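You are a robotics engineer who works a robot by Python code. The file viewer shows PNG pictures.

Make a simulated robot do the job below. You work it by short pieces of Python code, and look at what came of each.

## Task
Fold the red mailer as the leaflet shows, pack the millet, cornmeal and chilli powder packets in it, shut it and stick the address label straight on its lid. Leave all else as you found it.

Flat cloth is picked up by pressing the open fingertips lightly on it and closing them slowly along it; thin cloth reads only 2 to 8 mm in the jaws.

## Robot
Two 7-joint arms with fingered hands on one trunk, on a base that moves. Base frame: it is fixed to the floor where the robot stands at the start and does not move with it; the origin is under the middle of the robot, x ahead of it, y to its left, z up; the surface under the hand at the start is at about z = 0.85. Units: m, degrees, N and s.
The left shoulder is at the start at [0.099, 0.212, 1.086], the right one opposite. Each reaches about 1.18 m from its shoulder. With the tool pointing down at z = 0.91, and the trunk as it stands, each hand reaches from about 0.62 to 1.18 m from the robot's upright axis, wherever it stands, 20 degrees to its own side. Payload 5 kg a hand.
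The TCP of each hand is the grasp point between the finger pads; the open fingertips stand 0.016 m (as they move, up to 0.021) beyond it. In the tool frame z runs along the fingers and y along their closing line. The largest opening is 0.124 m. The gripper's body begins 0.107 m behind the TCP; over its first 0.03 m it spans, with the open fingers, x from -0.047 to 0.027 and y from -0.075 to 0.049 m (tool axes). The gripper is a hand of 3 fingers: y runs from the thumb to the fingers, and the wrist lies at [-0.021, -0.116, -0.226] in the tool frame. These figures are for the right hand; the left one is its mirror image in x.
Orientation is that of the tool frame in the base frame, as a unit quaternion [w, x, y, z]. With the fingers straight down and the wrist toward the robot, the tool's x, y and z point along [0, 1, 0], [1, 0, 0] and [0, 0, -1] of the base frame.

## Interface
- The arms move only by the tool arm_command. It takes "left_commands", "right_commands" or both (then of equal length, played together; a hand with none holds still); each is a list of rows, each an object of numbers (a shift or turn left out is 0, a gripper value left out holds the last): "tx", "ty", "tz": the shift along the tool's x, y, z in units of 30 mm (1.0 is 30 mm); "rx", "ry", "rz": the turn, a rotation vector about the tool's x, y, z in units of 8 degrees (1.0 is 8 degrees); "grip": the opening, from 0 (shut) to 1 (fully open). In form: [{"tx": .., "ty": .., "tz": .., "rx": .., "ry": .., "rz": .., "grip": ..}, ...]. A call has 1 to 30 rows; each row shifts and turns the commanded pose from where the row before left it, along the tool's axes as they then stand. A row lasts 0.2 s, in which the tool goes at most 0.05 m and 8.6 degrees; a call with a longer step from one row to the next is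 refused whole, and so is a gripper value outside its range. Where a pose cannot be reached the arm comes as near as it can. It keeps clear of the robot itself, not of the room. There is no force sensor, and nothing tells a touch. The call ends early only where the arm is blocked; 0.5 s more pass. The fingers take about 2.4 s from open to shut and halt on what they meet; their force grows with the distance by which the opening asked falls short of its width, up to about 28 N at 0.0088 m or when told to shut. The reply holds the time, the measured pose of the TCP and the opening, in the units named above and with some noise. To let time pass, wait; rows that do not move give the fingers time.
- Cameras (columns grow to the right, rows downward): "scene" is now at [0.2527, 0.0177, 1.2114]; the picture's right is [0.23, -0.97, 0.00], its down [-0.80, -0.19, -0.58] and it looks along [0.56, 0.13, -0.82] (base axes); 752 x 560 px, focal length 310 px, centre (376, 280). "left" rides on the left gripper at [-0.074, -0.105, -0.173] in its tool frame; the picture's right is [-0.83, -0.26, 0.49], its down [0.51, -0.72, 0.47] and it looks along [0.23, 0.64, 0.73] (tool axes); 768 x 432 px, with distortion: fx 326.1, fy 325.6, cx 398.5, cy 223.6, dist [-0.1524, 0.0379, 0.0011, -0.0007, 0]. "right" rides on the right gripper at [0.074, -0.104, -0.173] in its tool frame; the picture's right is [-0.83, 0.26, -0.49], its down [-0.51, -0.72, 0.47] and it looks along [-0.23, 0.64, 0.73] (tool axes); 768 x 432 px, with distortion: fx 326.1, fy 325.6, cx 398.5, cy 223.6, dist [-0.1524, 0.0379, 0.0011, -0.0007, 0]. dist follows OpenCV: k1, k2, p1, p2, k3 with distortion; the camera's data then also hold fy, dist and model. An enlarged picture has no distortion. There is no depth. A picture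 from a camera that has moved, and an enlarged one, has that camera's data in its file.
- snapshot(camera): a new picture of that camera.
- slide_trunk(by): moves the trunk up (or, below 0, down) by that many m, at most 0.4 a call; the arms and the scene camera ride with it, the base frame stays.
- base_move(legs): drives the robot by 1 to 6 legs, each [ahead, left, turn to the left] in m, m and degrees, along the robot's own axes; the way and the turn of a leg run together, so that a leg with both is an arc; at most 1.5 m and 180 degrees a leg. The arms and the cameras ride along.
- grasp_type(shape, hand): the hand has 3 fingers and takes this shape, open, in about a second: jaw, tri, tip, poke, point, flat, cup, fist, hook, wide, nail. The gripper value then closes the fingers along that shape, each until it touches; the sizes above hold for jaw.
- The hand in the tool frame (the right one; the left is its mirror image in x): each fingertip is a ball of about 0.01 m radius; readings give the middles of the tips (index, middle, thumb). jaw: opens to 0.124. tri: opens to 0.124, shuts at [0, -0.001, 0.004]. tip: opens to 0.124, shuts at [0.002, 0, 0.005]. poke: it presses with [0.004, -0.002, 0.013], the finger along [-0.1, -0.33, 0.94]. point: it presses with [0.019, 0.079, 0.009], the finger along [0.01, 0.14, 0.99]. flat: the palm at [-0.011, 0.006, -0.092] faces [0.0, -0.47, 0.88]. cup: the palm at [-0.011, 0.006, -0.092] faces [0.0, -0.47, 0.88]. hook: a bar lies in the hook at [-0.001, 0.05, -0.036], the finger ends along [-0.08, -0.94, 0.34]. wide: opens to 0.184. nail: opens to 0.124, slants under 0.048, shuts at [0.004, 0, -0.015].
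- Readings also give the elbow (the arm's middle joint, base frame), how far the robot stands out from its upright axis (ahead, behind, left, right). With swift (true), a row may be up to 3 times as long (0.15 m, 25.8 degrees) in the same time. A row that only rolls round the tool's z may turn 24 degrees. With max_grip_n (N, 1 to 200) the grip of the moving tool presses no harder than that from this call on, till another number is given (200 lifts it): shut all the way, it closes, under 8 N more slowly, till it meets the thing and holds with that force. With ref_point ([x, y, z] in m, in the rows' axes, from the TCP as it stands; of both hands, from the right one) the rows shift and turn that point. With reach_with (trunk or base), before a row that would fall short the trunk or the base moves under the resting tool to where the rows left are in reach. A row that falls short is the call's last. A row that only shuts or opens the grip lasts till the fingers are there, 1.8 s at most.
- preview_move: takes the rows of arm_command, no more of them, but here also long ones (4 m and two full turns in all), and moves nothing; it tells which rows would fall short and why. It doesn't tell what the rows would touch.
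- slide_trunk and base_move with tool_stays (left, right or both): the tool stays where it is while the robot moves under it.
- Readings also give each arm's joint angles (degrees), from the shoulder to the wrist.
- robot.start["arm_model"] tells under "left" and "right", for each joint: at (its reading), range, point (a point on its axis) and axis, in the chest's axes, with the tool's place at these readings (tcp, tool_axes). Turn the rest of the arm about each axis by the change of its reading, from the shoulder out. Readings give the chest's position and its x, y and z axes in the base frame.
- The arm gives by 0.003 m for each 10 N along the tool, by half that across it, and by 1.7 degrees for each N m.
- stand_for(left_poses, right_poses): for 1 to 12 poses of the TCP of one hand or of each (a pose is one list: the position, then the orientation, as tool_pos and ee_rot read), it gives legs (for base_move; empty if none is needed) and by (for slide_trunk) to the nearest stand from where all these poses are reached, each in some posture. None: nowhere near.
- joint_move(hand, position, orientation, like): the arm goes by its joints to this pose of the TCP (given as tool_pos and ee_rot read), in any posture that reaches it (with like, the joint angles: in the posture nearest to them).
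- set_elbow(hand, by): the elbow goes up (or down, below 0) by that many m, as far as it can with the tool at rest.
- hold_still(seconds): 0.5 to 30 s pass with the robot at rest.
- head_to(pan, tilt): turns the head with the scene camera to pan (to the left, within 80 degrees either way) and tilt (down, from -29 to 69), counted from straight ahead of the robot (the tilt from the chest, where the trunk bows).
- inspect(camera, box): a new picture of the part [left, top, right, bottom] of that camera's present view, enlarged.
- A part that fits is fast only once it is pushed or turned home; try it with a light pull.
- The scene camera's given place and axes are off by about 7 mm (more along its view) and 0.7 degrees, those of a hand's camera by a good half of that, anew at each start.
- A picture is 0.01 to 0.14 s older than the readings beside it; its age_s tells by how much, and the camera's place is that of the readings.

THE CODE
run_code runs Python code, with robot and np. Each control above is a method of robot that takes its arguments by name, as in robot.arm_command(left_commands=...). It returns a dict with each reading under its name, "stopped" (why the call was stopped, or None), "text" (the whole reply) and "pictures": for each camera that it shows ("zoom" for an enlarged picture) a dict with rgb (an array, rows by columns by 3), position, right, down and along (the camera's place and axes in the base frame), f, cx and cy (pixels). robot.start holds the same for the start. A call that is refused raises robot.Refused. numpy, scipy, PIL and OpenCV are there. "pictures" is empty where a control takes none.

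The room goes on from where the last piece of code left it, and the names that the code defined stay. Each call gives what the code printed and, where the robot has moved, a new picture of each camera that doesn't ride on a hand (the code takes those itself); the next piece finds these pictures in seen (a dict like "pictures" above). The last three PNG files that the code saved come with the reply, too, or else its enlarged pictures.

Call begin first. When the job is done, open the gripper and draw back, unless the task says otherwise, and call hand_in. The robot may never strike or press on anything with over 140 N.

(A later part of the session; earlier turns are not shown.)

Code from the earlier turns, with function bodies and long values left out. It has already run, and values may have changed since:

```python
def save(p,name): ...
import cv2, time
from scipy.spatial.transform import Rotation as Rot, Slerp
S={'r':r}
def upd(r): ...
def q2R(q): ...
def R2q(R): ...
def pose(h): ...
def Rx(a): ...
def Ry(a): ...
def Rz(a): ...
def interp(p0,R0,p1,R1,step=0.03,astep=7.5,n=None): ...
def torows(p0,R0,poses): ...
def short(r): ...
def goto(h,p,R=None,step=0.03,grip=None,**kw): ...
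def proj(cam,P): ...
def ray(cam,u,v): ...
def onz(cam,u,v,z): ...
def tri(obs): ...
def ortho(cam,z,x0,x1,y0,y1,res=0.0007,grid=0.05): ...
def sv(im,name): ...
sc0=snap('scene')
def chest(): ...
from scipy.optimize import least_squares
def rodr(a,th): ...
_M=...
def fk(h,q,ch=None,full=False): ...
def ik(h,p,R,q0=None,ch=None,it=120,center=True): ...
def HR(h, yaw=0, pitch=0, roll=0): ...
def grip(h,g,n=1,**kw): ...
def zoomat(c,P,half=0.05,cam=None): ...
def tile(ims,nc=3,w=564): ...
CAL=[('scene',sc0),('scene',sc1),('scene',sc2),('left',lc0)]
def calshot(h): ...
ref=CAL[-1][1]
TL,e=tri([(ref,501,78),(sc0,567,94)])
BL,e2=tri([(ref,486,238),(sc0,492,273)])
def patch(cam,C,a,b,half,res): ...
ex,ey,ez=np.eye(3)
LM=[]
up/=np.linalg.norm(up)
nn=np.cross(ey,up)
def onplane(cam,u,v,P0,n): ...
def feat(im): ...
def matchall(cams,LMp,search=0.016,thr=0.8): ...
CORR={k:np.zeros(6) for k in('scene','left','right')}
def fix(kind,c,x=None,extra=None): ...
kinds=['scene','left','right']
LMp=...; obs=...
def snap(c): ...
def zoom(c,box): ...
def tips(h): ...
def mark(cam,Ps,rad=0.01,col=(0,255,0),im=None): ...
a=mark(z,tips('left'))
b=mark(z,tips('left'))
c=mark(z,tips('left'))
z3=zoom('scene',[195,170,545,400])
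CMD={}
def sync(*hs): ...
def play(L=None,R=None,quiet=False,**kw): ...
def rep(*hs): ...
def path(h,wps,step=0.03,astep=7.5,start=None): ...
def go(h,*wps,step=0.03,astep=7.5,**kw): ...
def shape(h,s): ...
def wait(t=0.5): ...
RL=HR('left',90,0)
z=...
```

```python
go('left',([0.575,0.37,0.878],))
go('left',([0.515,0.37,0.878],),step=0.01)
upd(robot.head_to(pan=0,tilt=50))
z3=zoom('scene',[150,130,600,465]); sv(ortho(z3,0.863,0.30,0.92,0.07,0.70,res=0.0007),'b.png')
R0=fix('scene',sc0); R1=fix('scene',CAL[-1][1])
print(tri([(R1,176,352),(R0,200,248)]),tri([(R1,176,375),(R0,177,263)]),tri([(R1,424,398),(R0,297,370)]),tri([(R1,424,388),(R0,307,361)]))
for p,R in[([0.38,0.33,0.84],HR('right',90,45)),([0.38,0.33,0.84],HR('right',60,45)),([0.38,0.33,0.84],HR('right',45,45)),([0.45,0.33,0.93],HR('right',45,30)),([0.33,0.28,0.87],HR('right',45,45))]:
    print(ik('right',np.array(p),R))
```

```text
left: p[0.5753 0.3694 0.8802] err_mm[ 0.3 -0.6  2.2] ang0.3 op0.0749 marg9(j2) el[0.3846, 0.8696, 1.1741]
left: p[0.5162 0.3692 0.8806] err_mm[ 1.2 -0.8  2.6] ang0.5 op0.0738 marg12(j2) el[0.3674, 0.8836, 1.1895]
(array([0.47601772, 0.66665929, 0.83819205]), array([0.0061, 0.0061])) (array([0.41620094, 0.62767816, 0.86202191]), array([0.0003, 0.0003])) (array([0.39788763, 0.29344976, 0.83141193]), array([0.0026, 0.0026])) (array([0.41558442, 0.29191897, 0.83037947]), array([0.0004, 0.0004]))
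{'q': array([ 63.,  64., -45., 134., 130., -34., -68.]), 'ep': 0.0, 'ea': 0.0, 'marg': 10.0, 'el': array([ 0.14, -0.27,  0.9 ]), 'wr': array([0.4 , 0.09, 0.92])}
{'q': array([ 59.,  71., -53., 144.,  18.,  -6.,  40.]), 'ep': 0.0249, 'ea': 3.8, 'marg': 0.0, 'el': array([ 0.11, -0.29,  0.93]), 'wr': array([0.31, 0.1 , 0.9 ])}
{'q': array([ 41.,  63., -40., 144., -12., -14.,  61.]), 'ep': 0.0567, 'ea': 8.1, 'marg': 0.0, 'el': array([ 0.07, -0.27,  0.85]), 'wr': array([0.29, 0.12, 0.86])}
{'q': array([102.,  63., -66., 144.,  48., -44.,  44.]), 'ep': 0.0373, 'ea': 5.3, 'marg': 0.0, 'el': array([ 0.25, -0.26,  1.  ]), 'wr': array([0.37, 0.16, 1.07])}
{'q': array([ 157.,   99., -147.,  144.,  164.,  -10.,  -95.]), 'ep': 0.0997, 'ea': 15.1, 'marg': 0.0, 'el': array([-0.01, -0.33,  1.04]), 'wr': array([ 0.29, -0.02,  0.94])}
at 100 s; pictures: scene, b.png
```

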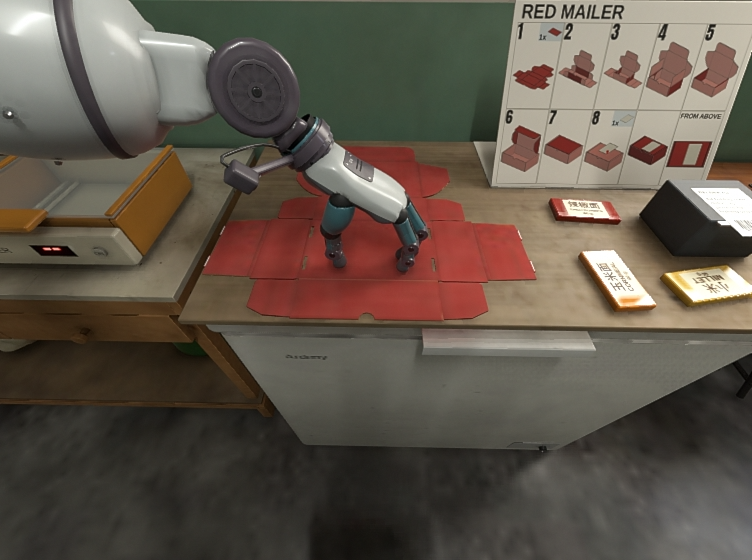

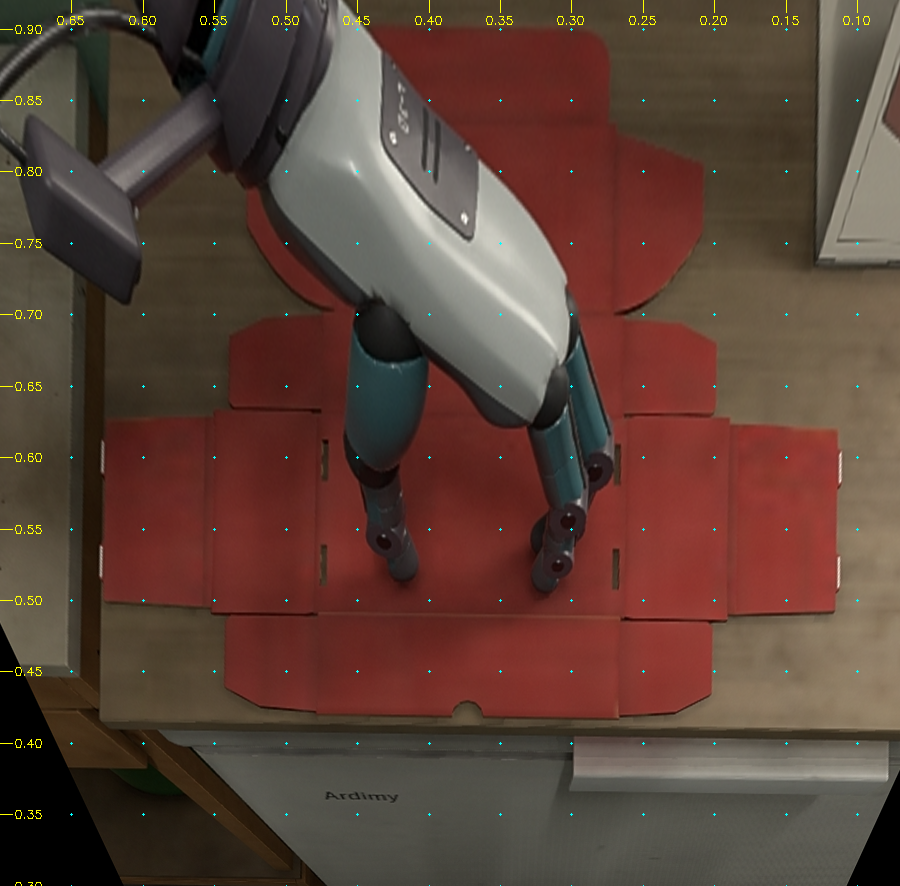

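```python
go('left',([0.56,0.37,0.92],))
r=shape('left','wide'); print(r['left_fingertips'],r['left_opening'])
a=zoomat('scene',[0.56,0.37,0.93],0.16)
r=grip('left',0.85); print(r['left_fingertips'],r['left_opening'])
b=zoomat('scene',[0.56,0.37,0.93],0.16)
sv(tile([mark(a,[]) if 0 else a['rgb'],mark(b,tips('left'))],2,752),'a.png')
```

```text
left: p[0.5591 0.3692 0.9198] err_mm[-0.9 -0.8 -0.2] ang0.4 op0.0749 marg10(j2) el[0.376, 0.8745, 1.1968]
[[-0.0078, 0.0977, -0.0169], [0.016, 0.0987, -0.0147], [0.0007, -0.1018, -0.0179]] 0.1812
[[-0.0082, 0.0873, -0.0075], [0.0151, 0.0883, -0.0046], [-0.0003, -0.0881, -0.0078]] 0.1561
at 103 s; pictures: scene, a.png
```

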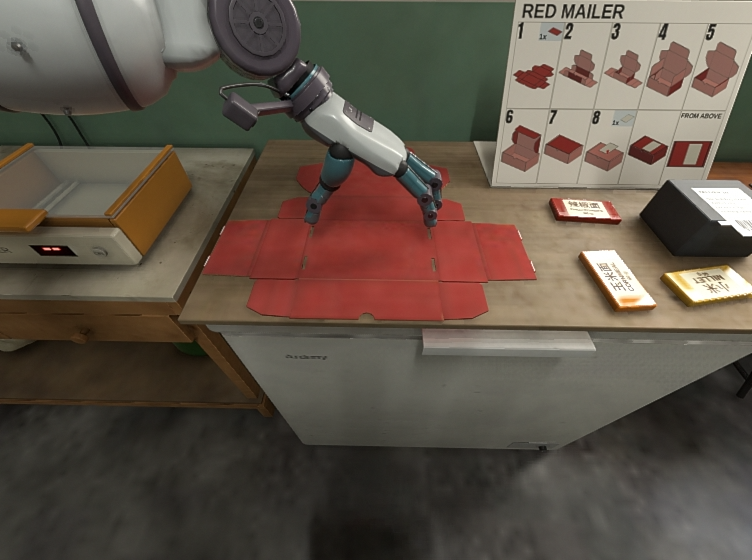

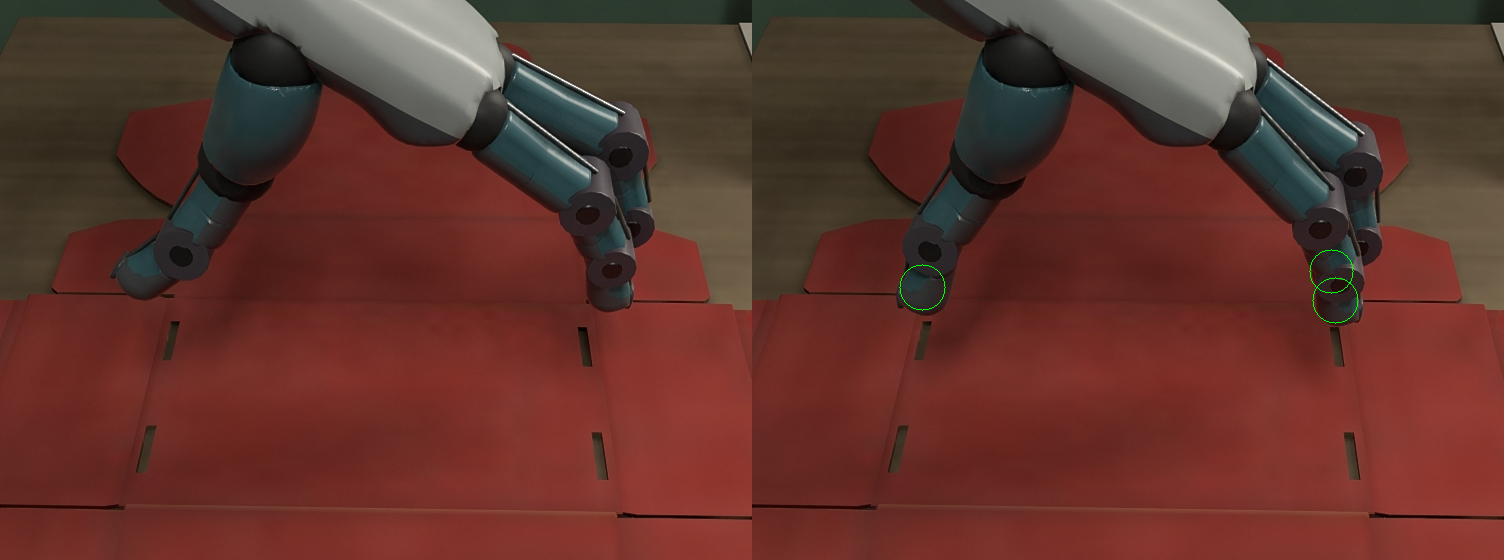

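```python
go('left',([0.56,0.45,0.94],))
r=shape('left','flat'); print(r['left_fingertips'])
ft=np.array(r['left_fingertips']); offF=(ft[0]+ft[1])/2
RLf=HR('left',75,5)
d=RLf@(ft[1]-ft[0]); ax=np.cross(d,ez); ax/=np.linalg.norm(ax)
RLf=Rot.from_rotvec(-ax*np.arcsin(d[2]/np.linalg.norm(d))).as_matrix()@RLf
print((RLf@ft.T).T)
def tp(off,P,R): return (np.array(P,float)-R@np.array(off),R)
print(ik('left',*tp(offF,[0.57,0.37,0.875],RLf)))
go('left',tp(offF,[0.575,0.37,0.90],RLf))
for z in(0.88,0.876,0.874,0.872,0.870):
    go('left',tp(offF,[0.575,0.37,z],RLf),step=0.012); print(z,np.round(tips('left')[:,2],4))
go('left',tp(offF,[0.515,0.37,0.870],RLf),step=0.01)
z3=zoom('scene',[150,130,600,465]); sv(ortho(z3,0.863,0.30,0.92,0.07,0.70,res=0.0007),'b.png')
```

```text
left: p[0.5596 0.4501 0.9387] err_mm[-0.4  0.1 -1.3] ang0.4 op0.1565 marg19(j2) el[0.327, 0.9284, 1.1883]
[[-0.0157, 0.1171, -0.028], [0.0155, 0.1279, -0.0207], [-0.0674, 0.0602, -0.0577]]
[[ 0.00685981 -0.113718    0.0420007 ]
 [ 0.0405416  -0.11670249  0.0420007 ]
 [-0.06179874 -0.06954714  0.05329353]]
{'q': array([-29., 119.,  54., 127.,  97., -25., -21.]), 'ep': 0.0, 'ea': 0.0, 'marg': 17.0, 'el': array([0.26, 0.98, 1.18]), 'wr': array([0.49, 0.62, 1.04])}
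left: p[0.5527 0.4846 0.8568] err_mm[ 1.4 -0.6 -1.2] ang0.1 op0.1191 marg18(j4) el[0.2556, 0.9817, 1.149]
left: p[0.5541 0.4848 0.8376] err_mm[ 2.8 -0.4 -0.4] ang0.3 op0.1191 marg18(j4) el[0.2592, 0.9837, 1.1386]
0.88 [0.8822 0.8824 0.8953]
left: p[0.5531 0.4849 0.8323] err_mm[ 1.8 -0.3 -1.7] ang0.2 op0.1191 marg18(j4) el[0.262, 0.9814, 1.1385]
0.876 [0.8771 0.8775 0.8899]
left: p[0.5536 0.4845 0.8309] err_mm[ 2.3 -0.7 -1.1] ang0.2 op0.1191 marg18(j4) el[0.2605, 0.9829, 1.1349]
0.874 [0.8757 0.8761 0.8885]
left: p[0.5516 0.4843 0.8284] err_mm[ 0.3 -0.9 -1.6] ang0.2 op0.1191 marg18(j4) el[0.259, 0.983, 1.1385]
0.872 [0.8732 0.8735 0.8861]
left: p[0.553  0.4847 0.8279] err_mm[ 1.7 -0.5 -0.1] ang0.2 op0.1191 marg18(j4) el[0.2613, 0.9814, 1.1342]
0.87 [0.8732 0.8752 0.8859]
left: p[0.4926 0.4845 0.8277] err_mm[ 1.3 -0.7 -0.3] ang0.3 op0.0003 marg10(j4) el[0.2284, 1.0028, 1.1351]
at 112 s; pictures: scene, b.png
```

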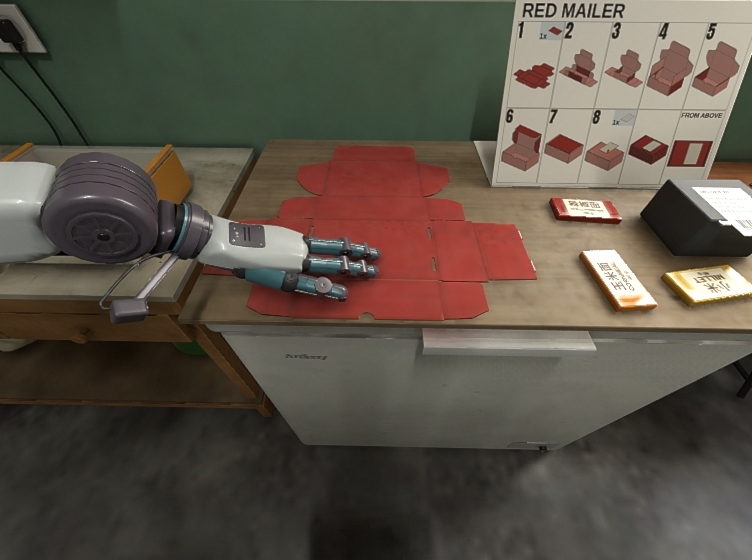

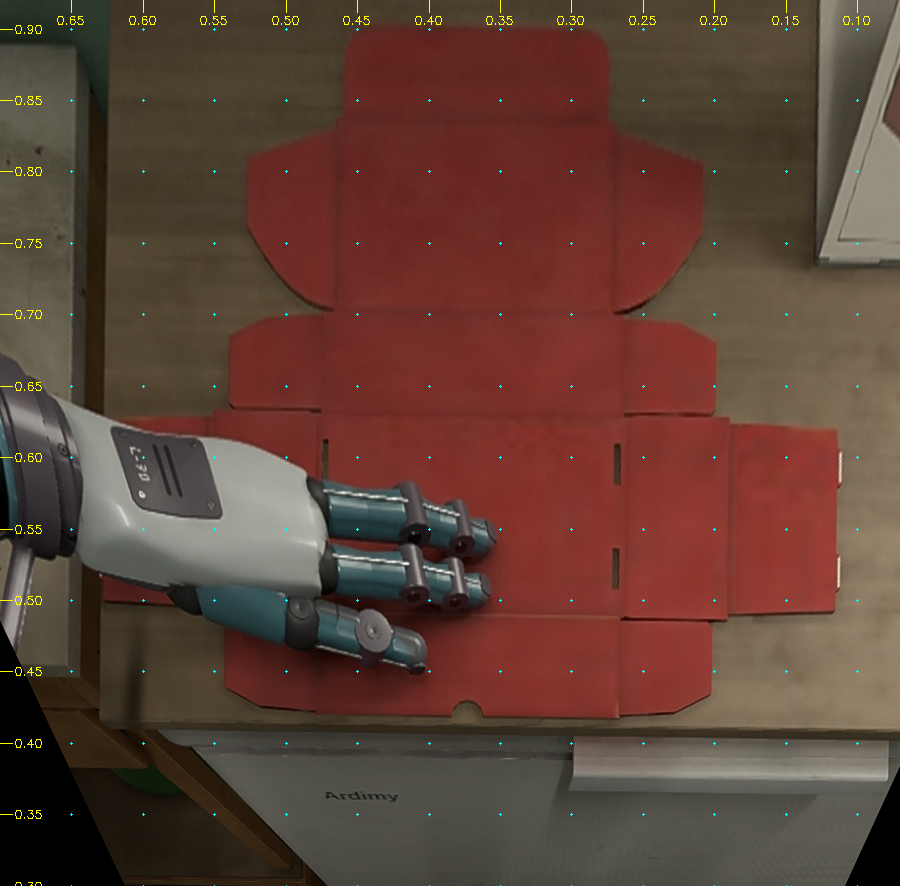

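```python
print(tips('left'),S['r']['left_fingertips'])
go('left',tp(offF,[0.515,0.37,0.885],RLf),tp(offF,[0.575,0.37,0.885],RLf),quiet=True)
for z in(0.872,0.869,0.867,0.865):
    go('left',tp(offF,[0.575,0.37,z],RLf),step=0.012); print(z,np.round(tips('left')[:,2],4),S['r']['left_fingertips'][:2])
go('left',tp(offF,[0.545,0.37,0.865],RLf),step=0.006);print(np.round(tips('left'),4))
z3=zoom('scene',[150,130,600,465]); sv(ortho(z3,0.863,0.30,0.92,0.07,0.70,res=0.0007),'b.png')
```

```text
[[0.4983096  0.3692613  0.87307512]
 [0.53270407 0.36501401 0.87416647]
 [0.44811782 0.41093794 0.88582278]] [[-0.0169, 0.1189, -0.0308], [0.0148, 0.1313, -0.0242], [-0.0513, 0.069, -0.0581]]
left: p[0.5508 0.485  0.8298] err_mm[-0.5 -0.2 -0.2] ang0.2 op0.0002 marg18(j4) el[0.2581, 0.9842, 1.1397]
0.872 [0.8745 0.8756 0.8878] [[-0.0158, 0.1193, -0.0303], [0.0148, 0.1313, -0.0242]]
left: p[0.5531 0.4843 0.8279] err_mm[ 1.8 -0.9  0.9] ang0.3 op0.0002 marg18(j4) el[0.258, 0.9842, 1.1378]
0.869 [0.8737 0.8743 0.886 ] [[-0.0156, 0.1187, -0.0311], [0.0148, 0.1313, -0.0242]]
left: p[0.5522 0.4852 0.8247] err_mm[ 0.9 -0.  -0.3] ang0.5 op0.0002 marg18(j4) el[0.2607, 0.9864, 1.1369]
0.867 [0.8708 0.8722 0.8831] [[-0.0164, 0.1201, -0.0308], [0.0146, 0.1312, -0.0248]]
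left: p[0.5507 0.4837 0.8261] err_mm[-0.6 -1.5  3.1] ang1.0 op0.0002 marg18(j4) el[0.258, 0.9844, 1.135]
0.865 [0.8733 0.8739 0.8849] [[-0.0155, 0.1191, -0.031], [0.0151, 0.1306, -0.0241]]
left: p[0.5232 0.4843 0.8254] err_mm[ 1.9 -0.9  2.4] ang1.2 op0.119 marg14(j4) el[0.2448, 0.9935, 1.1349]
[[0.5307 0.37   0.8729]
 [0.5634 0.3654 0.8737]
 [0.479  0.4114 0.8845]]
at 117 s; pictures: scene, b.png
```

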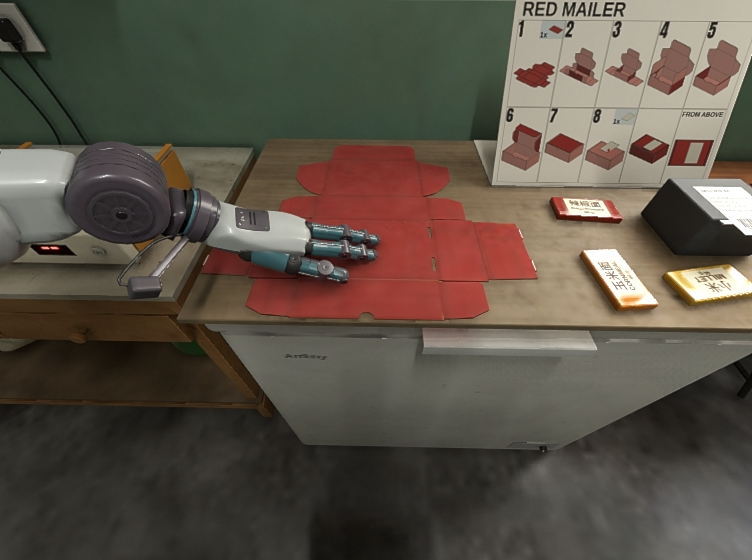

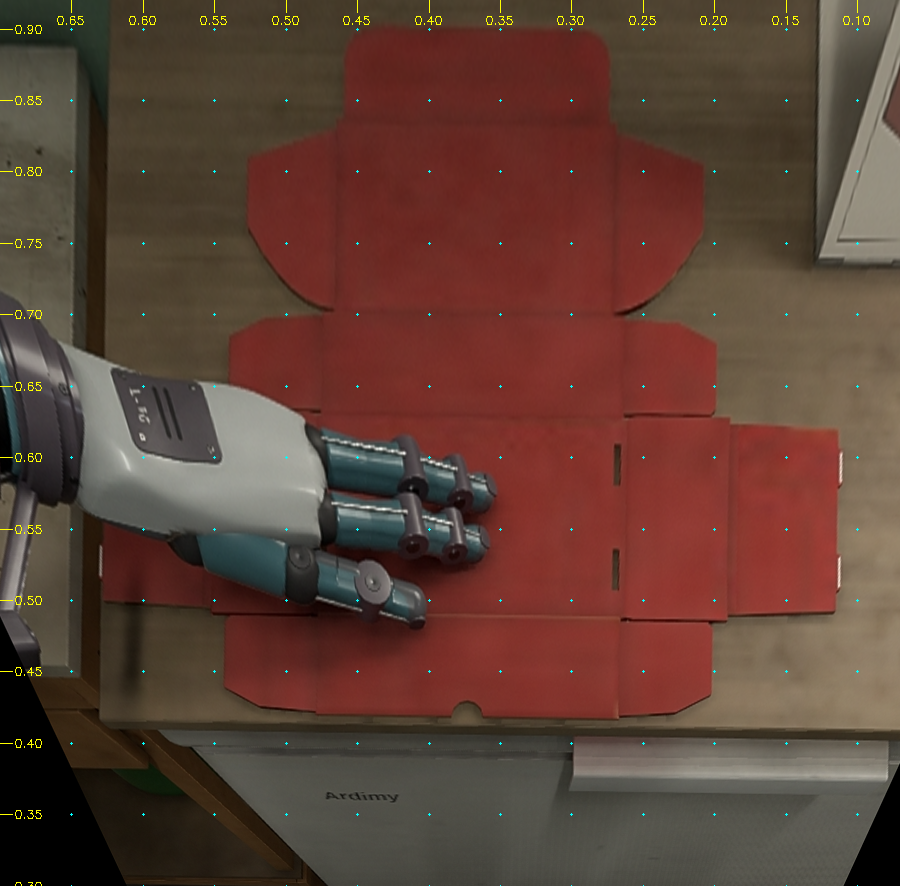

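```python
go('left',tp(offF,[0.545,0.39,0.97],RLf),quiet=True)
shape('left','poke')
go('left',([0.56,0.55,1.0],HR('left',50,0)))
r=upd(robot.slide_trunk(by=0.10)); print(r['text'])
r=upd(robot.base_move(legs=[[-0.08,0,0]])); sync(); print(r['chest position'],r['chest axes'])
for p,R in[([0.38,0.33,0.84],HR('right',90,45)),([0.38,0.33,0.84],HR('right',60,45)),([0.45,0.33,0.93],HR('right',45,30)),([0.64,0.15,0.875],HR('right',0,0)),([0.52,0.15,0.875],HR('right',0,0)),([0.52,0.15,0.875],HR('right',25,0)),([0.75,0.25,0.875],HR('right',90,45))]:
    print(ik('right',np.array(p),R))
```

```text
left: p[0.5606 0.5489 0.9983] err_mm[ 0.6 -1.1 -1.7] ang0.5 op0.0001 marg22(j4) el[0.2208, 0.9867, 1.2073]
time: 122.6
left_tool_pos: [0.5616, 0.5504, 1.0978]
left_ee_rot: [0.001, 0.94, 0.342, -0.003]
left_opening: 0.0001
left_shape: poke
left_fingertips: [[-0.0041, 0.0013, 0.0038], [0.0136, -0.0044, -0.0566], [-0.0085, -0.0041, -0.0498]]
left_joint angles: [-7.1, 122.2, 45.8, 119.5, 113.9, -43.4, -1.0]
left_elbow: [0.1919, 0.965, 1.3822]
right_tool_pos: [0.4995, -0.0496, 1.1983]
right_ee_rot: [0.0, 0.424, 0.906, 0.0]
right_opening: 0.0002
right_shape: poke
right_fingertips: [[0.0041, 0.0007, 0.0037], [-0.0127, -0.0056, -0.0567], [0.0091, -0.0036, -0.0498]]
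right_joint angles: [88.2, 75.4, -18.0, 113.6, 101.5, -92.6, -2.5]
right_elbow: [0.131, -0.3145, 1.1391]
trunk travel left (down, up): [-0.375, 0.188]
robot x, y, heading: [-0.084, 0.3614, 0.0]
stands out: [0.697, 0.278, 0.697, 0.76]
chest position: [-0.0144, 0.3598, 1.1915]
chest axes: [[0.8552, 0.0011, -0.5183], [-0.0013, 1.0, 0.0001], [0.5183, 0.0006, 0.8552]]
head pan, tilt: [0.1, 50.0]
[-0.0921, 0.3609, 1.1908] [[0.8547, 0.0012, -0.5191], [-0.0014, 1.0, 0.0], [0.5191, 0.0007, 0.8547]]
{'q': array([ 45.,  43., -28., 116., 116., -55., -67.]), 'ep': 0.0, 'ea': 0.0, 'marg': 28.0, 'el': array([ 0.05, -0.16,  0.84]), 'wr': array([0.4 , 0.09, 0.92])}
{'q': array([ 45.,  59., -44., 132.,  65., -10., -15.]), 'ep': 0.0, 'ea': 0.0, 'marg': 12.0, 'el': array([ 0.02, -0.25,  0.93]), 'wr': array([0.28, 0.11, 0.92])}
{'q': array([ 59.,  47., -37., 137.,  40., -52.,  22.]), 'ep': 0.0, 'ea': 0.0, 'marg': 7.0, 'el': array([ 0.11, -0.19,  0.89]), 'wr': array([0.31, 0.16, 1.07])}
{'q': array([ 88.,  48., -56., 107.,  43., -79.,  50.]), 'ep': 0.0, 'ea': 0.0, 'marg': 36.0, 'el': array([ 0.22, -0.18,  1.01]), 'wr': array([0.52, 0.13, 1.1 ])}
{'q': array([ 84.,  57., -57., 126.,  42., -83.,  60.]), 'ep': 0.0, 'ea': 0.0, 'marg': 18.0, 'el': array([ 0.16, -0.24,  1.02]), 'wr': array([0.4 , 0.13, 1.1 ])}
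{'q': array([ 76.,  58., -46., 122.,  55., -72.,  29.]), 'ep': 0.0, 'ea': 0.0, 'marg': 22.0, 'el': array([ 0.14, -0.24,  1.  ]), 'wr': array([0.42, 0.08, 1.1 ])}
{'q': array([ 90.,  21., -34.,  41., 121., -86., -88.]), 'ep': 0.0, 'ea': 0.0, 'marg': 29.0, 'el': array([ 0.33, -0.  ,  0.97]), 'wr': array([0.77, 0.01, 0.95])}
at 124 s; pictures: scene
```

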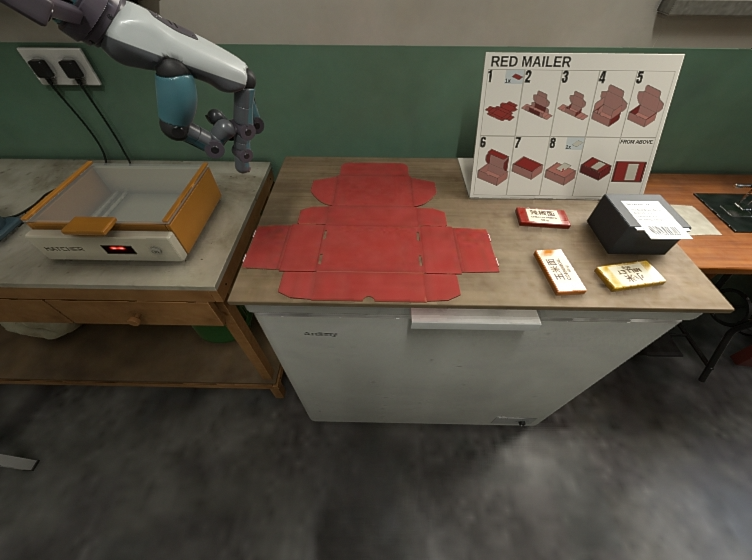

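```python
OFF={'left':np.array([-0.0041,0.001,0.0037]),'right':np.array([0.0041,0.001,0.0037])}
def tpose(h,P,R): return tp(OFF[h],P,R)
def both(Lw,Rw,step=0.03,astep=7.5,**kw):
    L=[];Rr=[]; a=CMD['left'];b=CMD['right']
    for l,r_ in zip(Lw,Rw):
        l=l or a; r_=r_ or b
        n=max(len(interp(*a,*l[:2],step,astep)),len(interp(*b,*r_[:2],step,astep)))
        sl=interp(*a,*l[:2],n=n); sr=interp(*b,*r_[:2],n=n)
        if len(l)>2: sl[0]=(*sl[0],l[2])
        if len(r_)>2: sr[0]=(*sr[0],r_[2])
        L+=sl;Rr+=sr; a,b=l[:2],r_[:2]
    return play(L=L,R=Rr,**kw)
Rl,Rr=HR('left',15,15),HR('right',15,15)
both([tpose('left',[0.648,0.588,1.0],Rl),tpose('left',[0.648,0.588,0.90],Rl)],[tpose('right',[0.642,0.153,1.0],Rr),tpose('right',[0.642,0.153,0.90],Rr)])
for z in(0.88,0.875,0.873,0.871):
    both([tpose('left',[0.648,0.588,z],Rl)],[tpose('right',[0.642,0.153,z],Rr)],step=0.012,quiet=True); print(z,tips('left')[0].round(4),tips('right')[0].round(4))
sv(tile([zoomat('scene',tips(h)[0],0.06)['rgb'] for h in('left','right')],2,752),'a.png')
```

```text
left: p[0.6447 0.5919 0.905 ] err_mm[-2.5 -0.6  1.7] ang0.5 op0.0001 marg21(j2) el[0.2087, 0.9441, 1.2811]
right: p[0.6398 0.1481 0.9038] err_mm[-1.4 -0.4  0.5] ang0.2 op0.0002 marg31(j4) el[0.1654, -0.1945, 0.952]
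0.88 [0.6467 0.5876 0.8804] [0.6393 0.1513 0.8797]
0.875 [0.6472 0.5884 0.8759] [0.639  0.151  0.8744]
0.873 [0.6451 0.5869 0.8746] [0.64   0.1508 0.874 ]
0.871 [0.6467 0.5869 0.872 ] [0.641  0.1507 0.8718]
at 130 s; pictures: scene, a.png
```

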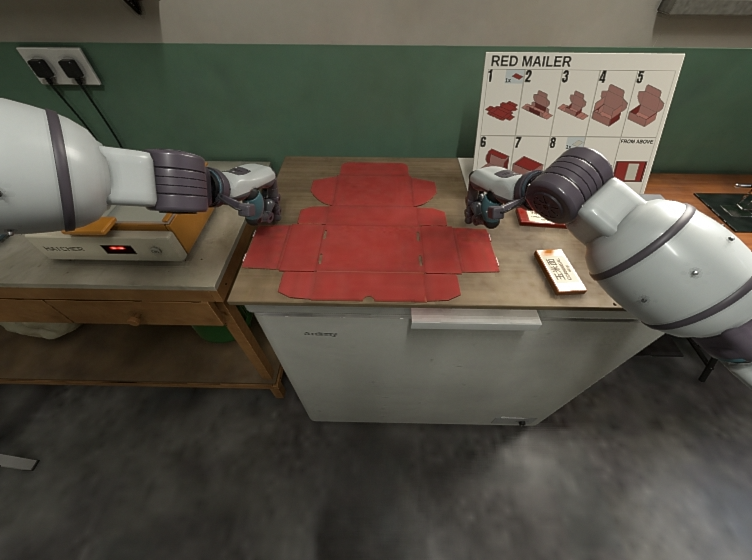

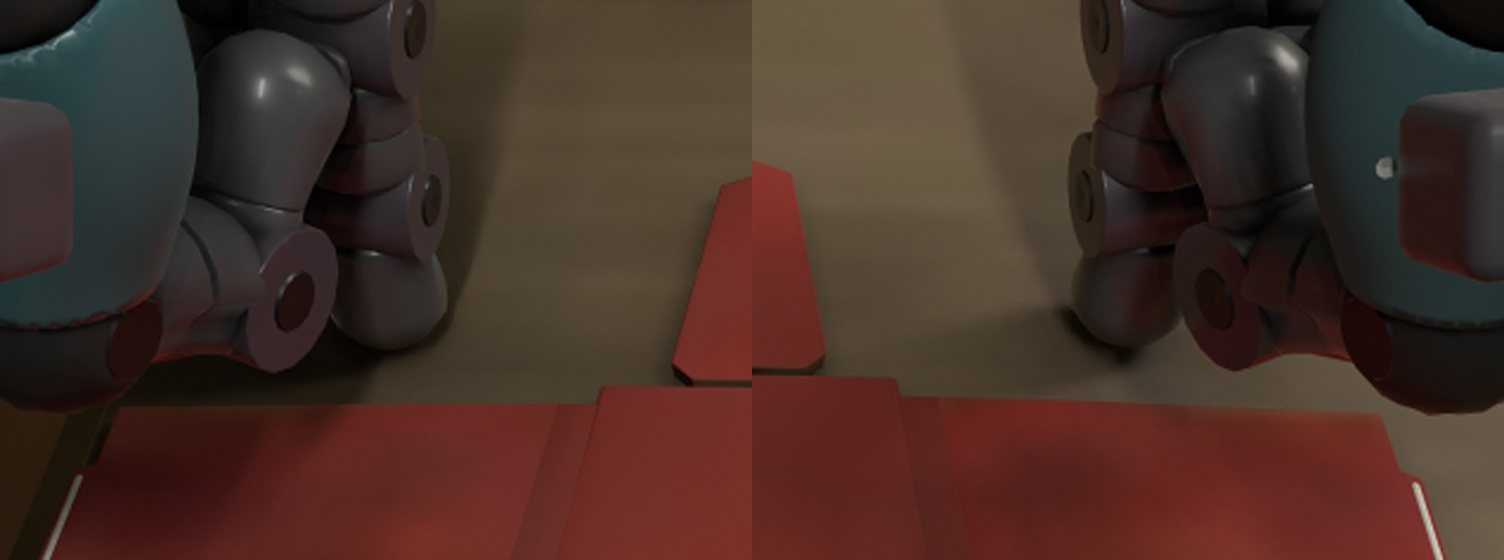

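```python
both([tpose('left',[0.648,0.588,0.870],Rl)],[tpose('right',[0.642,0.153,0.870],Rr)],step=0.012,quiet=True); print(tips('left')[0].round(4),tips('right')[0].round(4))
both([tpose('left',[0.595,0.588,0.870],Rl)],[tpose('right',[0.593,0.153,0.870],Rr)],step=0.006); print(tips('left')[0].round(4),tips('right')[0].round(4))
def top(z=0.863,x0=0.30,x1=0.92,y0=0.07,y1=0.70,res=0.0007):
    c=snap('scene'); uv=proj(c,[[x,y,z] for x in(x0,x1) for y in(y0,y1)])
    b=[max(0,uv[:,0].min()),max(0,uv[:,1].min()),min(752,uv[:,0].max()),min(560,uv[:,1].max())]
    return ortho(zoom('scene',b),z,x0,x1,y0,y1,res)
sv(top(),'b.png')
```

```text
[0.6473 0.5868 0.8706] [0.6411 0.153  0.871 ]
left: p[0.5925 0.5914 0.876 ] err_mm[-1.7 -1.1  2.7] ang0.6 op0.0001 marg25(j4) el[0.1815, 0.9674, 1.257]
right: p[0.5886 0.1477 0.8749] err_mm[-3.6 -0.8  1.6] ang0.1 op0.0002 marg24(j4) el[0.1263, -0.22, 0.9428]
[0.5945 0.5876 0.8724] [0.5882 0.1525 0.8712]
at 133 s; pictures: scene, b.png
```

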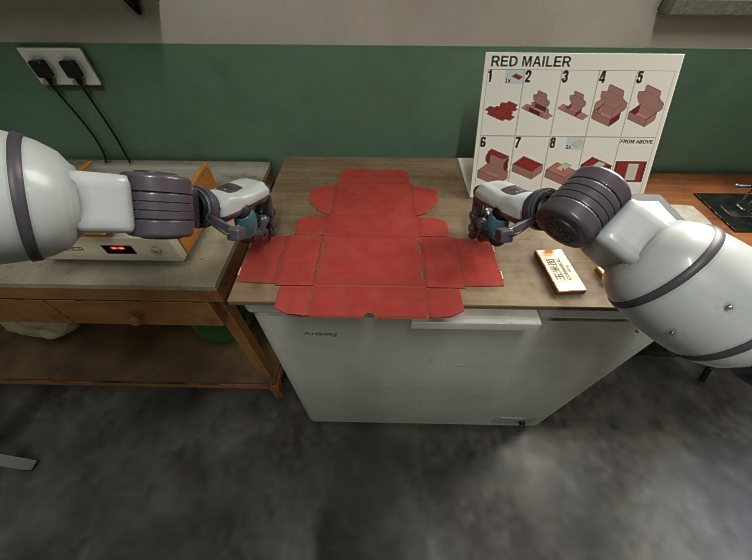

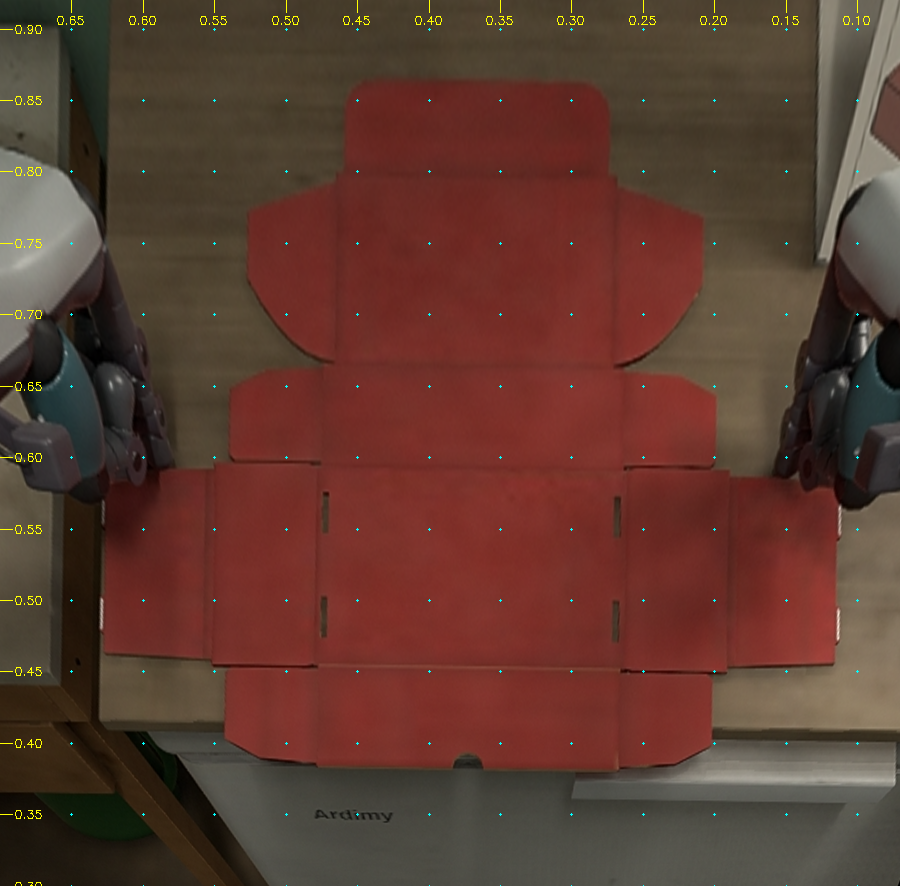

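```python
both([tpose('left',[0.532,0.588,0.870],Rl)],[tpose('right',[0.532,0.153,0.870],Rr)],step=0.008)
both([tpose('left',[0.545,0.588,0.875],Rl),tpose('left',[0.55,0.588,0.98],Rl)],[tpose('right',[0.545,0.153,0.875],Rr),tpose('right',[0.55,0.153,0.98],Rr)],quiet=True)
sv(top(),'b.png')
shape('left','jaw'); grip('left',0.6)
shape('right','point'); wait(1.0); print(S['r']['right_fingertips'])
```

```text
left: p[0.5304 0.593  0.8744] err_mm[-0.8  0.5  1.1] ang0.6 op0.0001 marg16(j4) el[0.1471, 0.9897, 1.2464]
right: p[0.5288 0.1475 0.8753] err_mm[-2.4 -1.   2. ] ang0.1 op0.0002 marg16(j4) el[0.0882, -0.2427, 0.9576]
[[0.02, 0.0784, -0.0002], [-0.0137, -0.0093, -0.0685], [0.0228, 0.0365, -0.0321]]
at 142 s; pictures: scene, b.png
```

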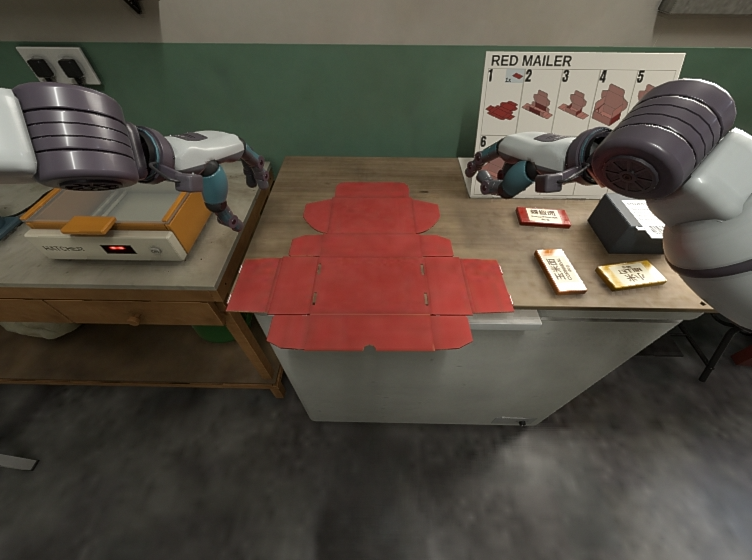

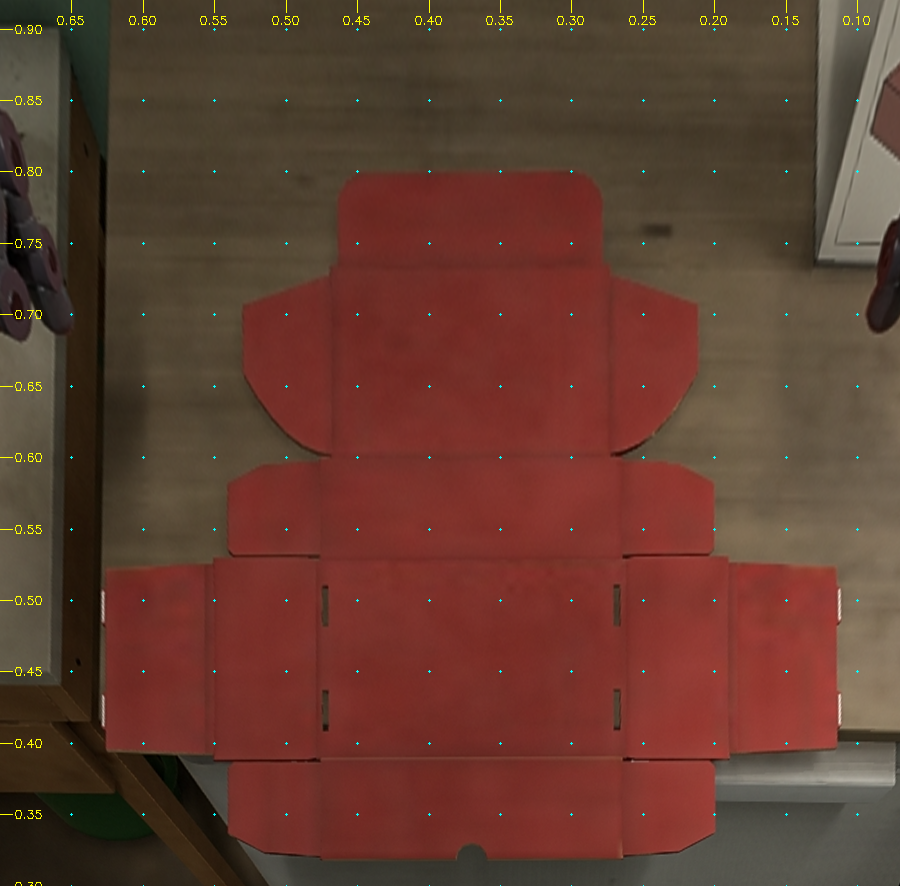

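```python
# model: box frame origin = middle of floor (top face), X to the back, Y to the left
D2,W2=0.070,0.1078
BOX=dict(x=0.46,y=0.370,z=0.8625,yaw=0.0)
ANG=dict(F=0,B=0,FL=0,FR=0,BL=0,BR=0,SL=0,SR=0,TL=0,TR=0,IL=0,IR=0,lid=0,tuck=0,WL=0,WR=0)
def hinge(p,a,deg):
    R=rodr(np.array(a,float),np.radians(deg));T=np.eye(4);T[:3,:3]=R;T[:3,3]=np.array(p)-R@np.array(p);return T
def frames(A=None,B=None):
    A={**ANG,**(A or {})};B={**BOX,**(B or {})}
    T0=np.eye(4);T0[:3,:3]=Rz(B['yaw']);T0[:3,3]=[B['x'],B['y'],B['z']]
    F={'base':T0}
    F['F']=T0@hinge([-D2,0,0],[0,1,0],A['F']);F['B']=T0@hinge([D2,0,0],[0,-1,0],A['B'])
    F['lid']=F['B']@hinge([D2+0.072,0,0],[0,-1,0],A['lid']);F['tuck']=F['lid']@hinge([D2+0.205,0,0],[0,-1,0],A['tuck'])
    for n,s in(('L',1),('R',-1)):
        F['F'+n]=F['F']@hinge([0,s*0.1055,0],[s,0,0],A['F'+n]);F['B'+n]=F['B']@hinge([0,s*0.1055,0],[s,0,0],A['B'+n])
        F['S'+n]=T0@hinge([0,s*W2,0],[s,0,0],A['S'+n]);F['T'+n]=F['S'+n]@hinge([0,s*0.180,0],[s,0,0],A['T'+n]);F['I'+n]=F['T'+n]@hinge([0,s*0.186,0],[s,0,0],A['I'+n])
        F['W'+n]=F['lid']@hinge([0,s*0.0975,0],[s,0,0],A['W'+n])
    return F
POLY={'base':[(-D2,-W2),(-D2,W2),(D2,W2),(D2,-W2)],'F':[(-D2,-.1055),(-.141,-.1055),(-.141,.1055),(-D2,.1055)],'B':[(D2,-.1055),(.142,-.1055),(.142,.1055),(D2,.1055)],
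 'lid':[(.142,-.0975),(.275,-.0975),(.275,.0975),(.142,.0975)],'tuck':[(.275,-.0925),(.322,-.0925),(.335,-.087),(.341,-.074),(.341,.074),(.335,.087),(.322,.0925),(.275,.0925)]}
for n,s in(('L',1),('R',-1)):
    POLY['F'+n]=[(-.072,s*.1055),(-.072,s*.170),(-.123,s*.170),(-.1365,s*.145),(-.139,s*.1055)]
    POLY['B'+n]=[(.072,s*.1055),(.072,s*.170),(.123,s*.170),(.1365,s*.145),(.139,s*.1055)]
    POLY['S'+n]=[(-.071,s*W2),(-.071,s*.180),(.071,s*.180),(.071,s*W2)]
    POLY['T'+n]=[(-.066,s*.180),(-.066,s*.186),(.066,s*.186),(.066,s*.180)]
    POLY['I'+n]=[(-.066,s*.186),(-.063,s*.256),(.063,s*.256),(.066,s*.186)]
    POLY['W'+n]=[(.143,s*.0975),(.150,s*.118),(.172,s*.142),(.199,s*.1595),(.247,s*.1595),(.268,s*.0975)]
def P3(T,x,y,z=0): return (T@np.array([x,y,z,1.]))[:3]
def overlay(cam,A=None,B=None,col=(0,255,255),im=None):
    im=cam['rgb'].copy() if im is None else im; F=frames(A,B)
    for k,pl in POLY.items():
        P=np.array([P3(F[k],*q) for q in pl]); P=np.vstack([np.linspace(P[i],P[(i+1)%len(P)],6) for i in range(len(P))])
        if ((P-cam['position'])@cam['along']).min()<0.03: continue
        cv2.polylines(im,[np.round(proj(cam,P)*8).astype(np.int32)],True,col,1,cv2.LINE_AA,3)
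    return im
RL=HR('left',90,0)
go('left',([0.475,0.37,0.96],RL),([0.475,0.37,0.89],RL),quiet=True); go('left',([0.475,0.37,0.878],RL),step=0.006)
OP={'right':np.array([0.0195,0.0795,-0.0005]),'left':np.array([-0.0195,0.0795,-0.0005])}
for yw,pt in((45,45),(35,45),(55,55),(45,30)):
    print(yw,pt,ik('right',*tp(OP['right'],[0.29,0.335,0.835],HR('right',yw,pt))))
save({'rgb':overlay(zoomat('scene',[0.5,0.37,0.88],0.3))},'a.png')
```

```text
left: p[0.4748 0.3689 0.8798] err_mm[-0.2 -1.1  1.8] ang0.6 op0.0732 marg6(j2) el[0.3044, 0.8456, 1.281]
45 45 {'q': array([  3.,  54., -22., 140., -14.,  -7.,  44.]), 'ep': 0.0, 'ea': 0.0, 'marg': 4.0, 'el': array([-0.19, -0.23,  0.91]), 'wr': array([0.11, 0.1 , 0.86])}
35 45 {'q': array([ -3.,  46., -22., 143., -32., -15.,  54.]), 'ep': 0.0, 'ea': 0.0, 'marg': 1.0, 'el': array([-0.24, -0.19,  0.88]), 'wr': array([0.07, 0.13, 0.86])}
55 55 {'q': array([  9.,  55., -26., 130.,  -2.,  14.,  34.]), 'ep': 0.0, 'ea': 0.0, 'marg': 14.0, 'el': array([-0.15, -0.23,  0.91]), 'wr': array([0.15, 0.07, 0.8 ])}
45 30 {'q': array([ 22.,  68., -38., 144.,  -4., -22.,  48.]), 'ep': 0.022, 'ea': 2.8, 'marg': 0.0, 'el': array([-0.08, -0.28,  0.98]), 'wr': array([0.14, 0.09, 0.91])}
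at 146 s; pictures: scene, a.png
```

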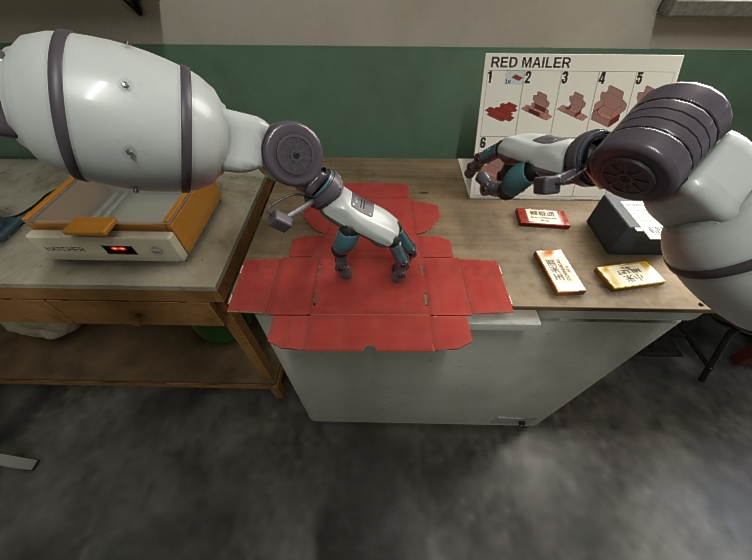

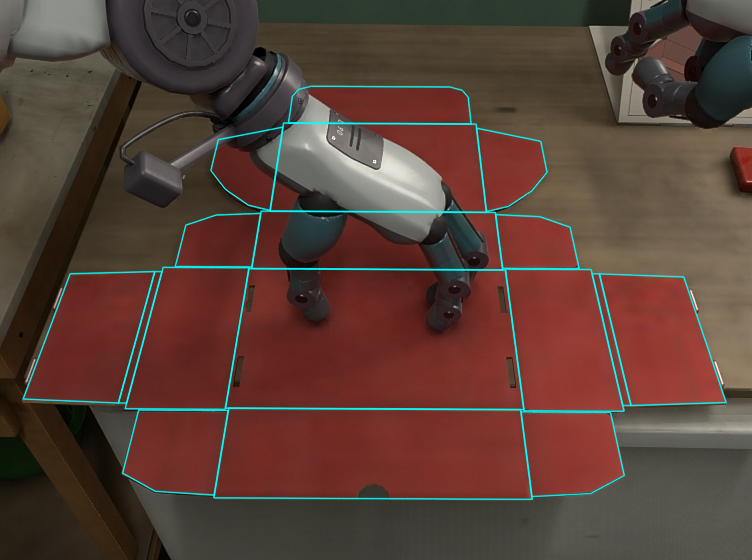

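```python
go('left',([0.475,0.37,0.93],RL),quiet=True)
r=upd(robot.base_move(legs=[[-0.09,0,0]])); wait(); sync(); upd(robot.head_to(pan=0,tilt=42))
go('left',([0.475,0.37,0.93],RL),([0.475,0.37,0.89],RL),quiet=True); go('left',([0.475,0.37,0.878],RL),step=0.006)
Rf=HR('right',45,45)
def pp(h,P,R): return tp(OP[h],P,R)
go('right',pp('right',[0.30,0.25,1.0],HR('right',40,30)),pp('right',[0.27,0.335,0.90],Rf),pp('right',[0.275,0.335,0.83],Rf))
def fwall(th,r,y=0.335,d=0.012):
    t=np.radians(th); return np.array([BOX['x']-D2-r*np.cos(t)-d*np.sin(t),y,BOX['z']+r*np.sin(t)-d*np.cos(t)])
go('right',pp('right',fwall(-15,0.07),Rf),step=0.012)
a=zoomat('scene',[0.38,0.37,0.88],0.2)['rgb']
go('right',*[pp('right',fwall(t,np.interp(t,[0,40],[0.069,0.058])),Rf) for t in range(-10,46,5)],step=0.012)
b=overlay(zoomat('scene',[0.38,0.37,0.88],0.2),dict(F=45))
go('right',pp('right',fwall(30,0.10),Rf),step=0.012); wait()
c=zoomat('scene',[0.38,0.37,0.88],0.2)['rgb']
sv(tile([a,b,c,snap('left')['rgb']],2,752),'a.png')
```

```text
left: p[0.4746 0.3691 0.8793] err_mm[-0.4 -0.9  1.3] ang0.4 op0.0737 marg2(j2) el[0.2413, 0.8181, 1.2465]
right: p[0.3279 0.1771 0.9665] err_mm[  78.6 -104.6  193.1] ang23.9 op0.0002 marg0(j4) el[-0.0831, -0.3031, 1.0483]
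right: p[0.375  0.164  0.9562] err_mm[  75.2 -117.7  180. ] ang24.0 op0.0002 marg7(j4) el[-0.0633, -0.293, 1.0286]
right: p[0.407  0.17   1.0127] err_mm[  92.2 -111.7  174.2] ang23.9 op0.0002 marg10(j4) el[-0.0153, -0.2798, 1.0234]
right: p[0.3696 0.1827 1.0283] err_mm[ 97.9 -99.  182.8] ang23.9 op0.0002 marg5(j4) el[-0.0255, -0.284, 1.0352]
at 161 s; pictures: scene, a.png
```

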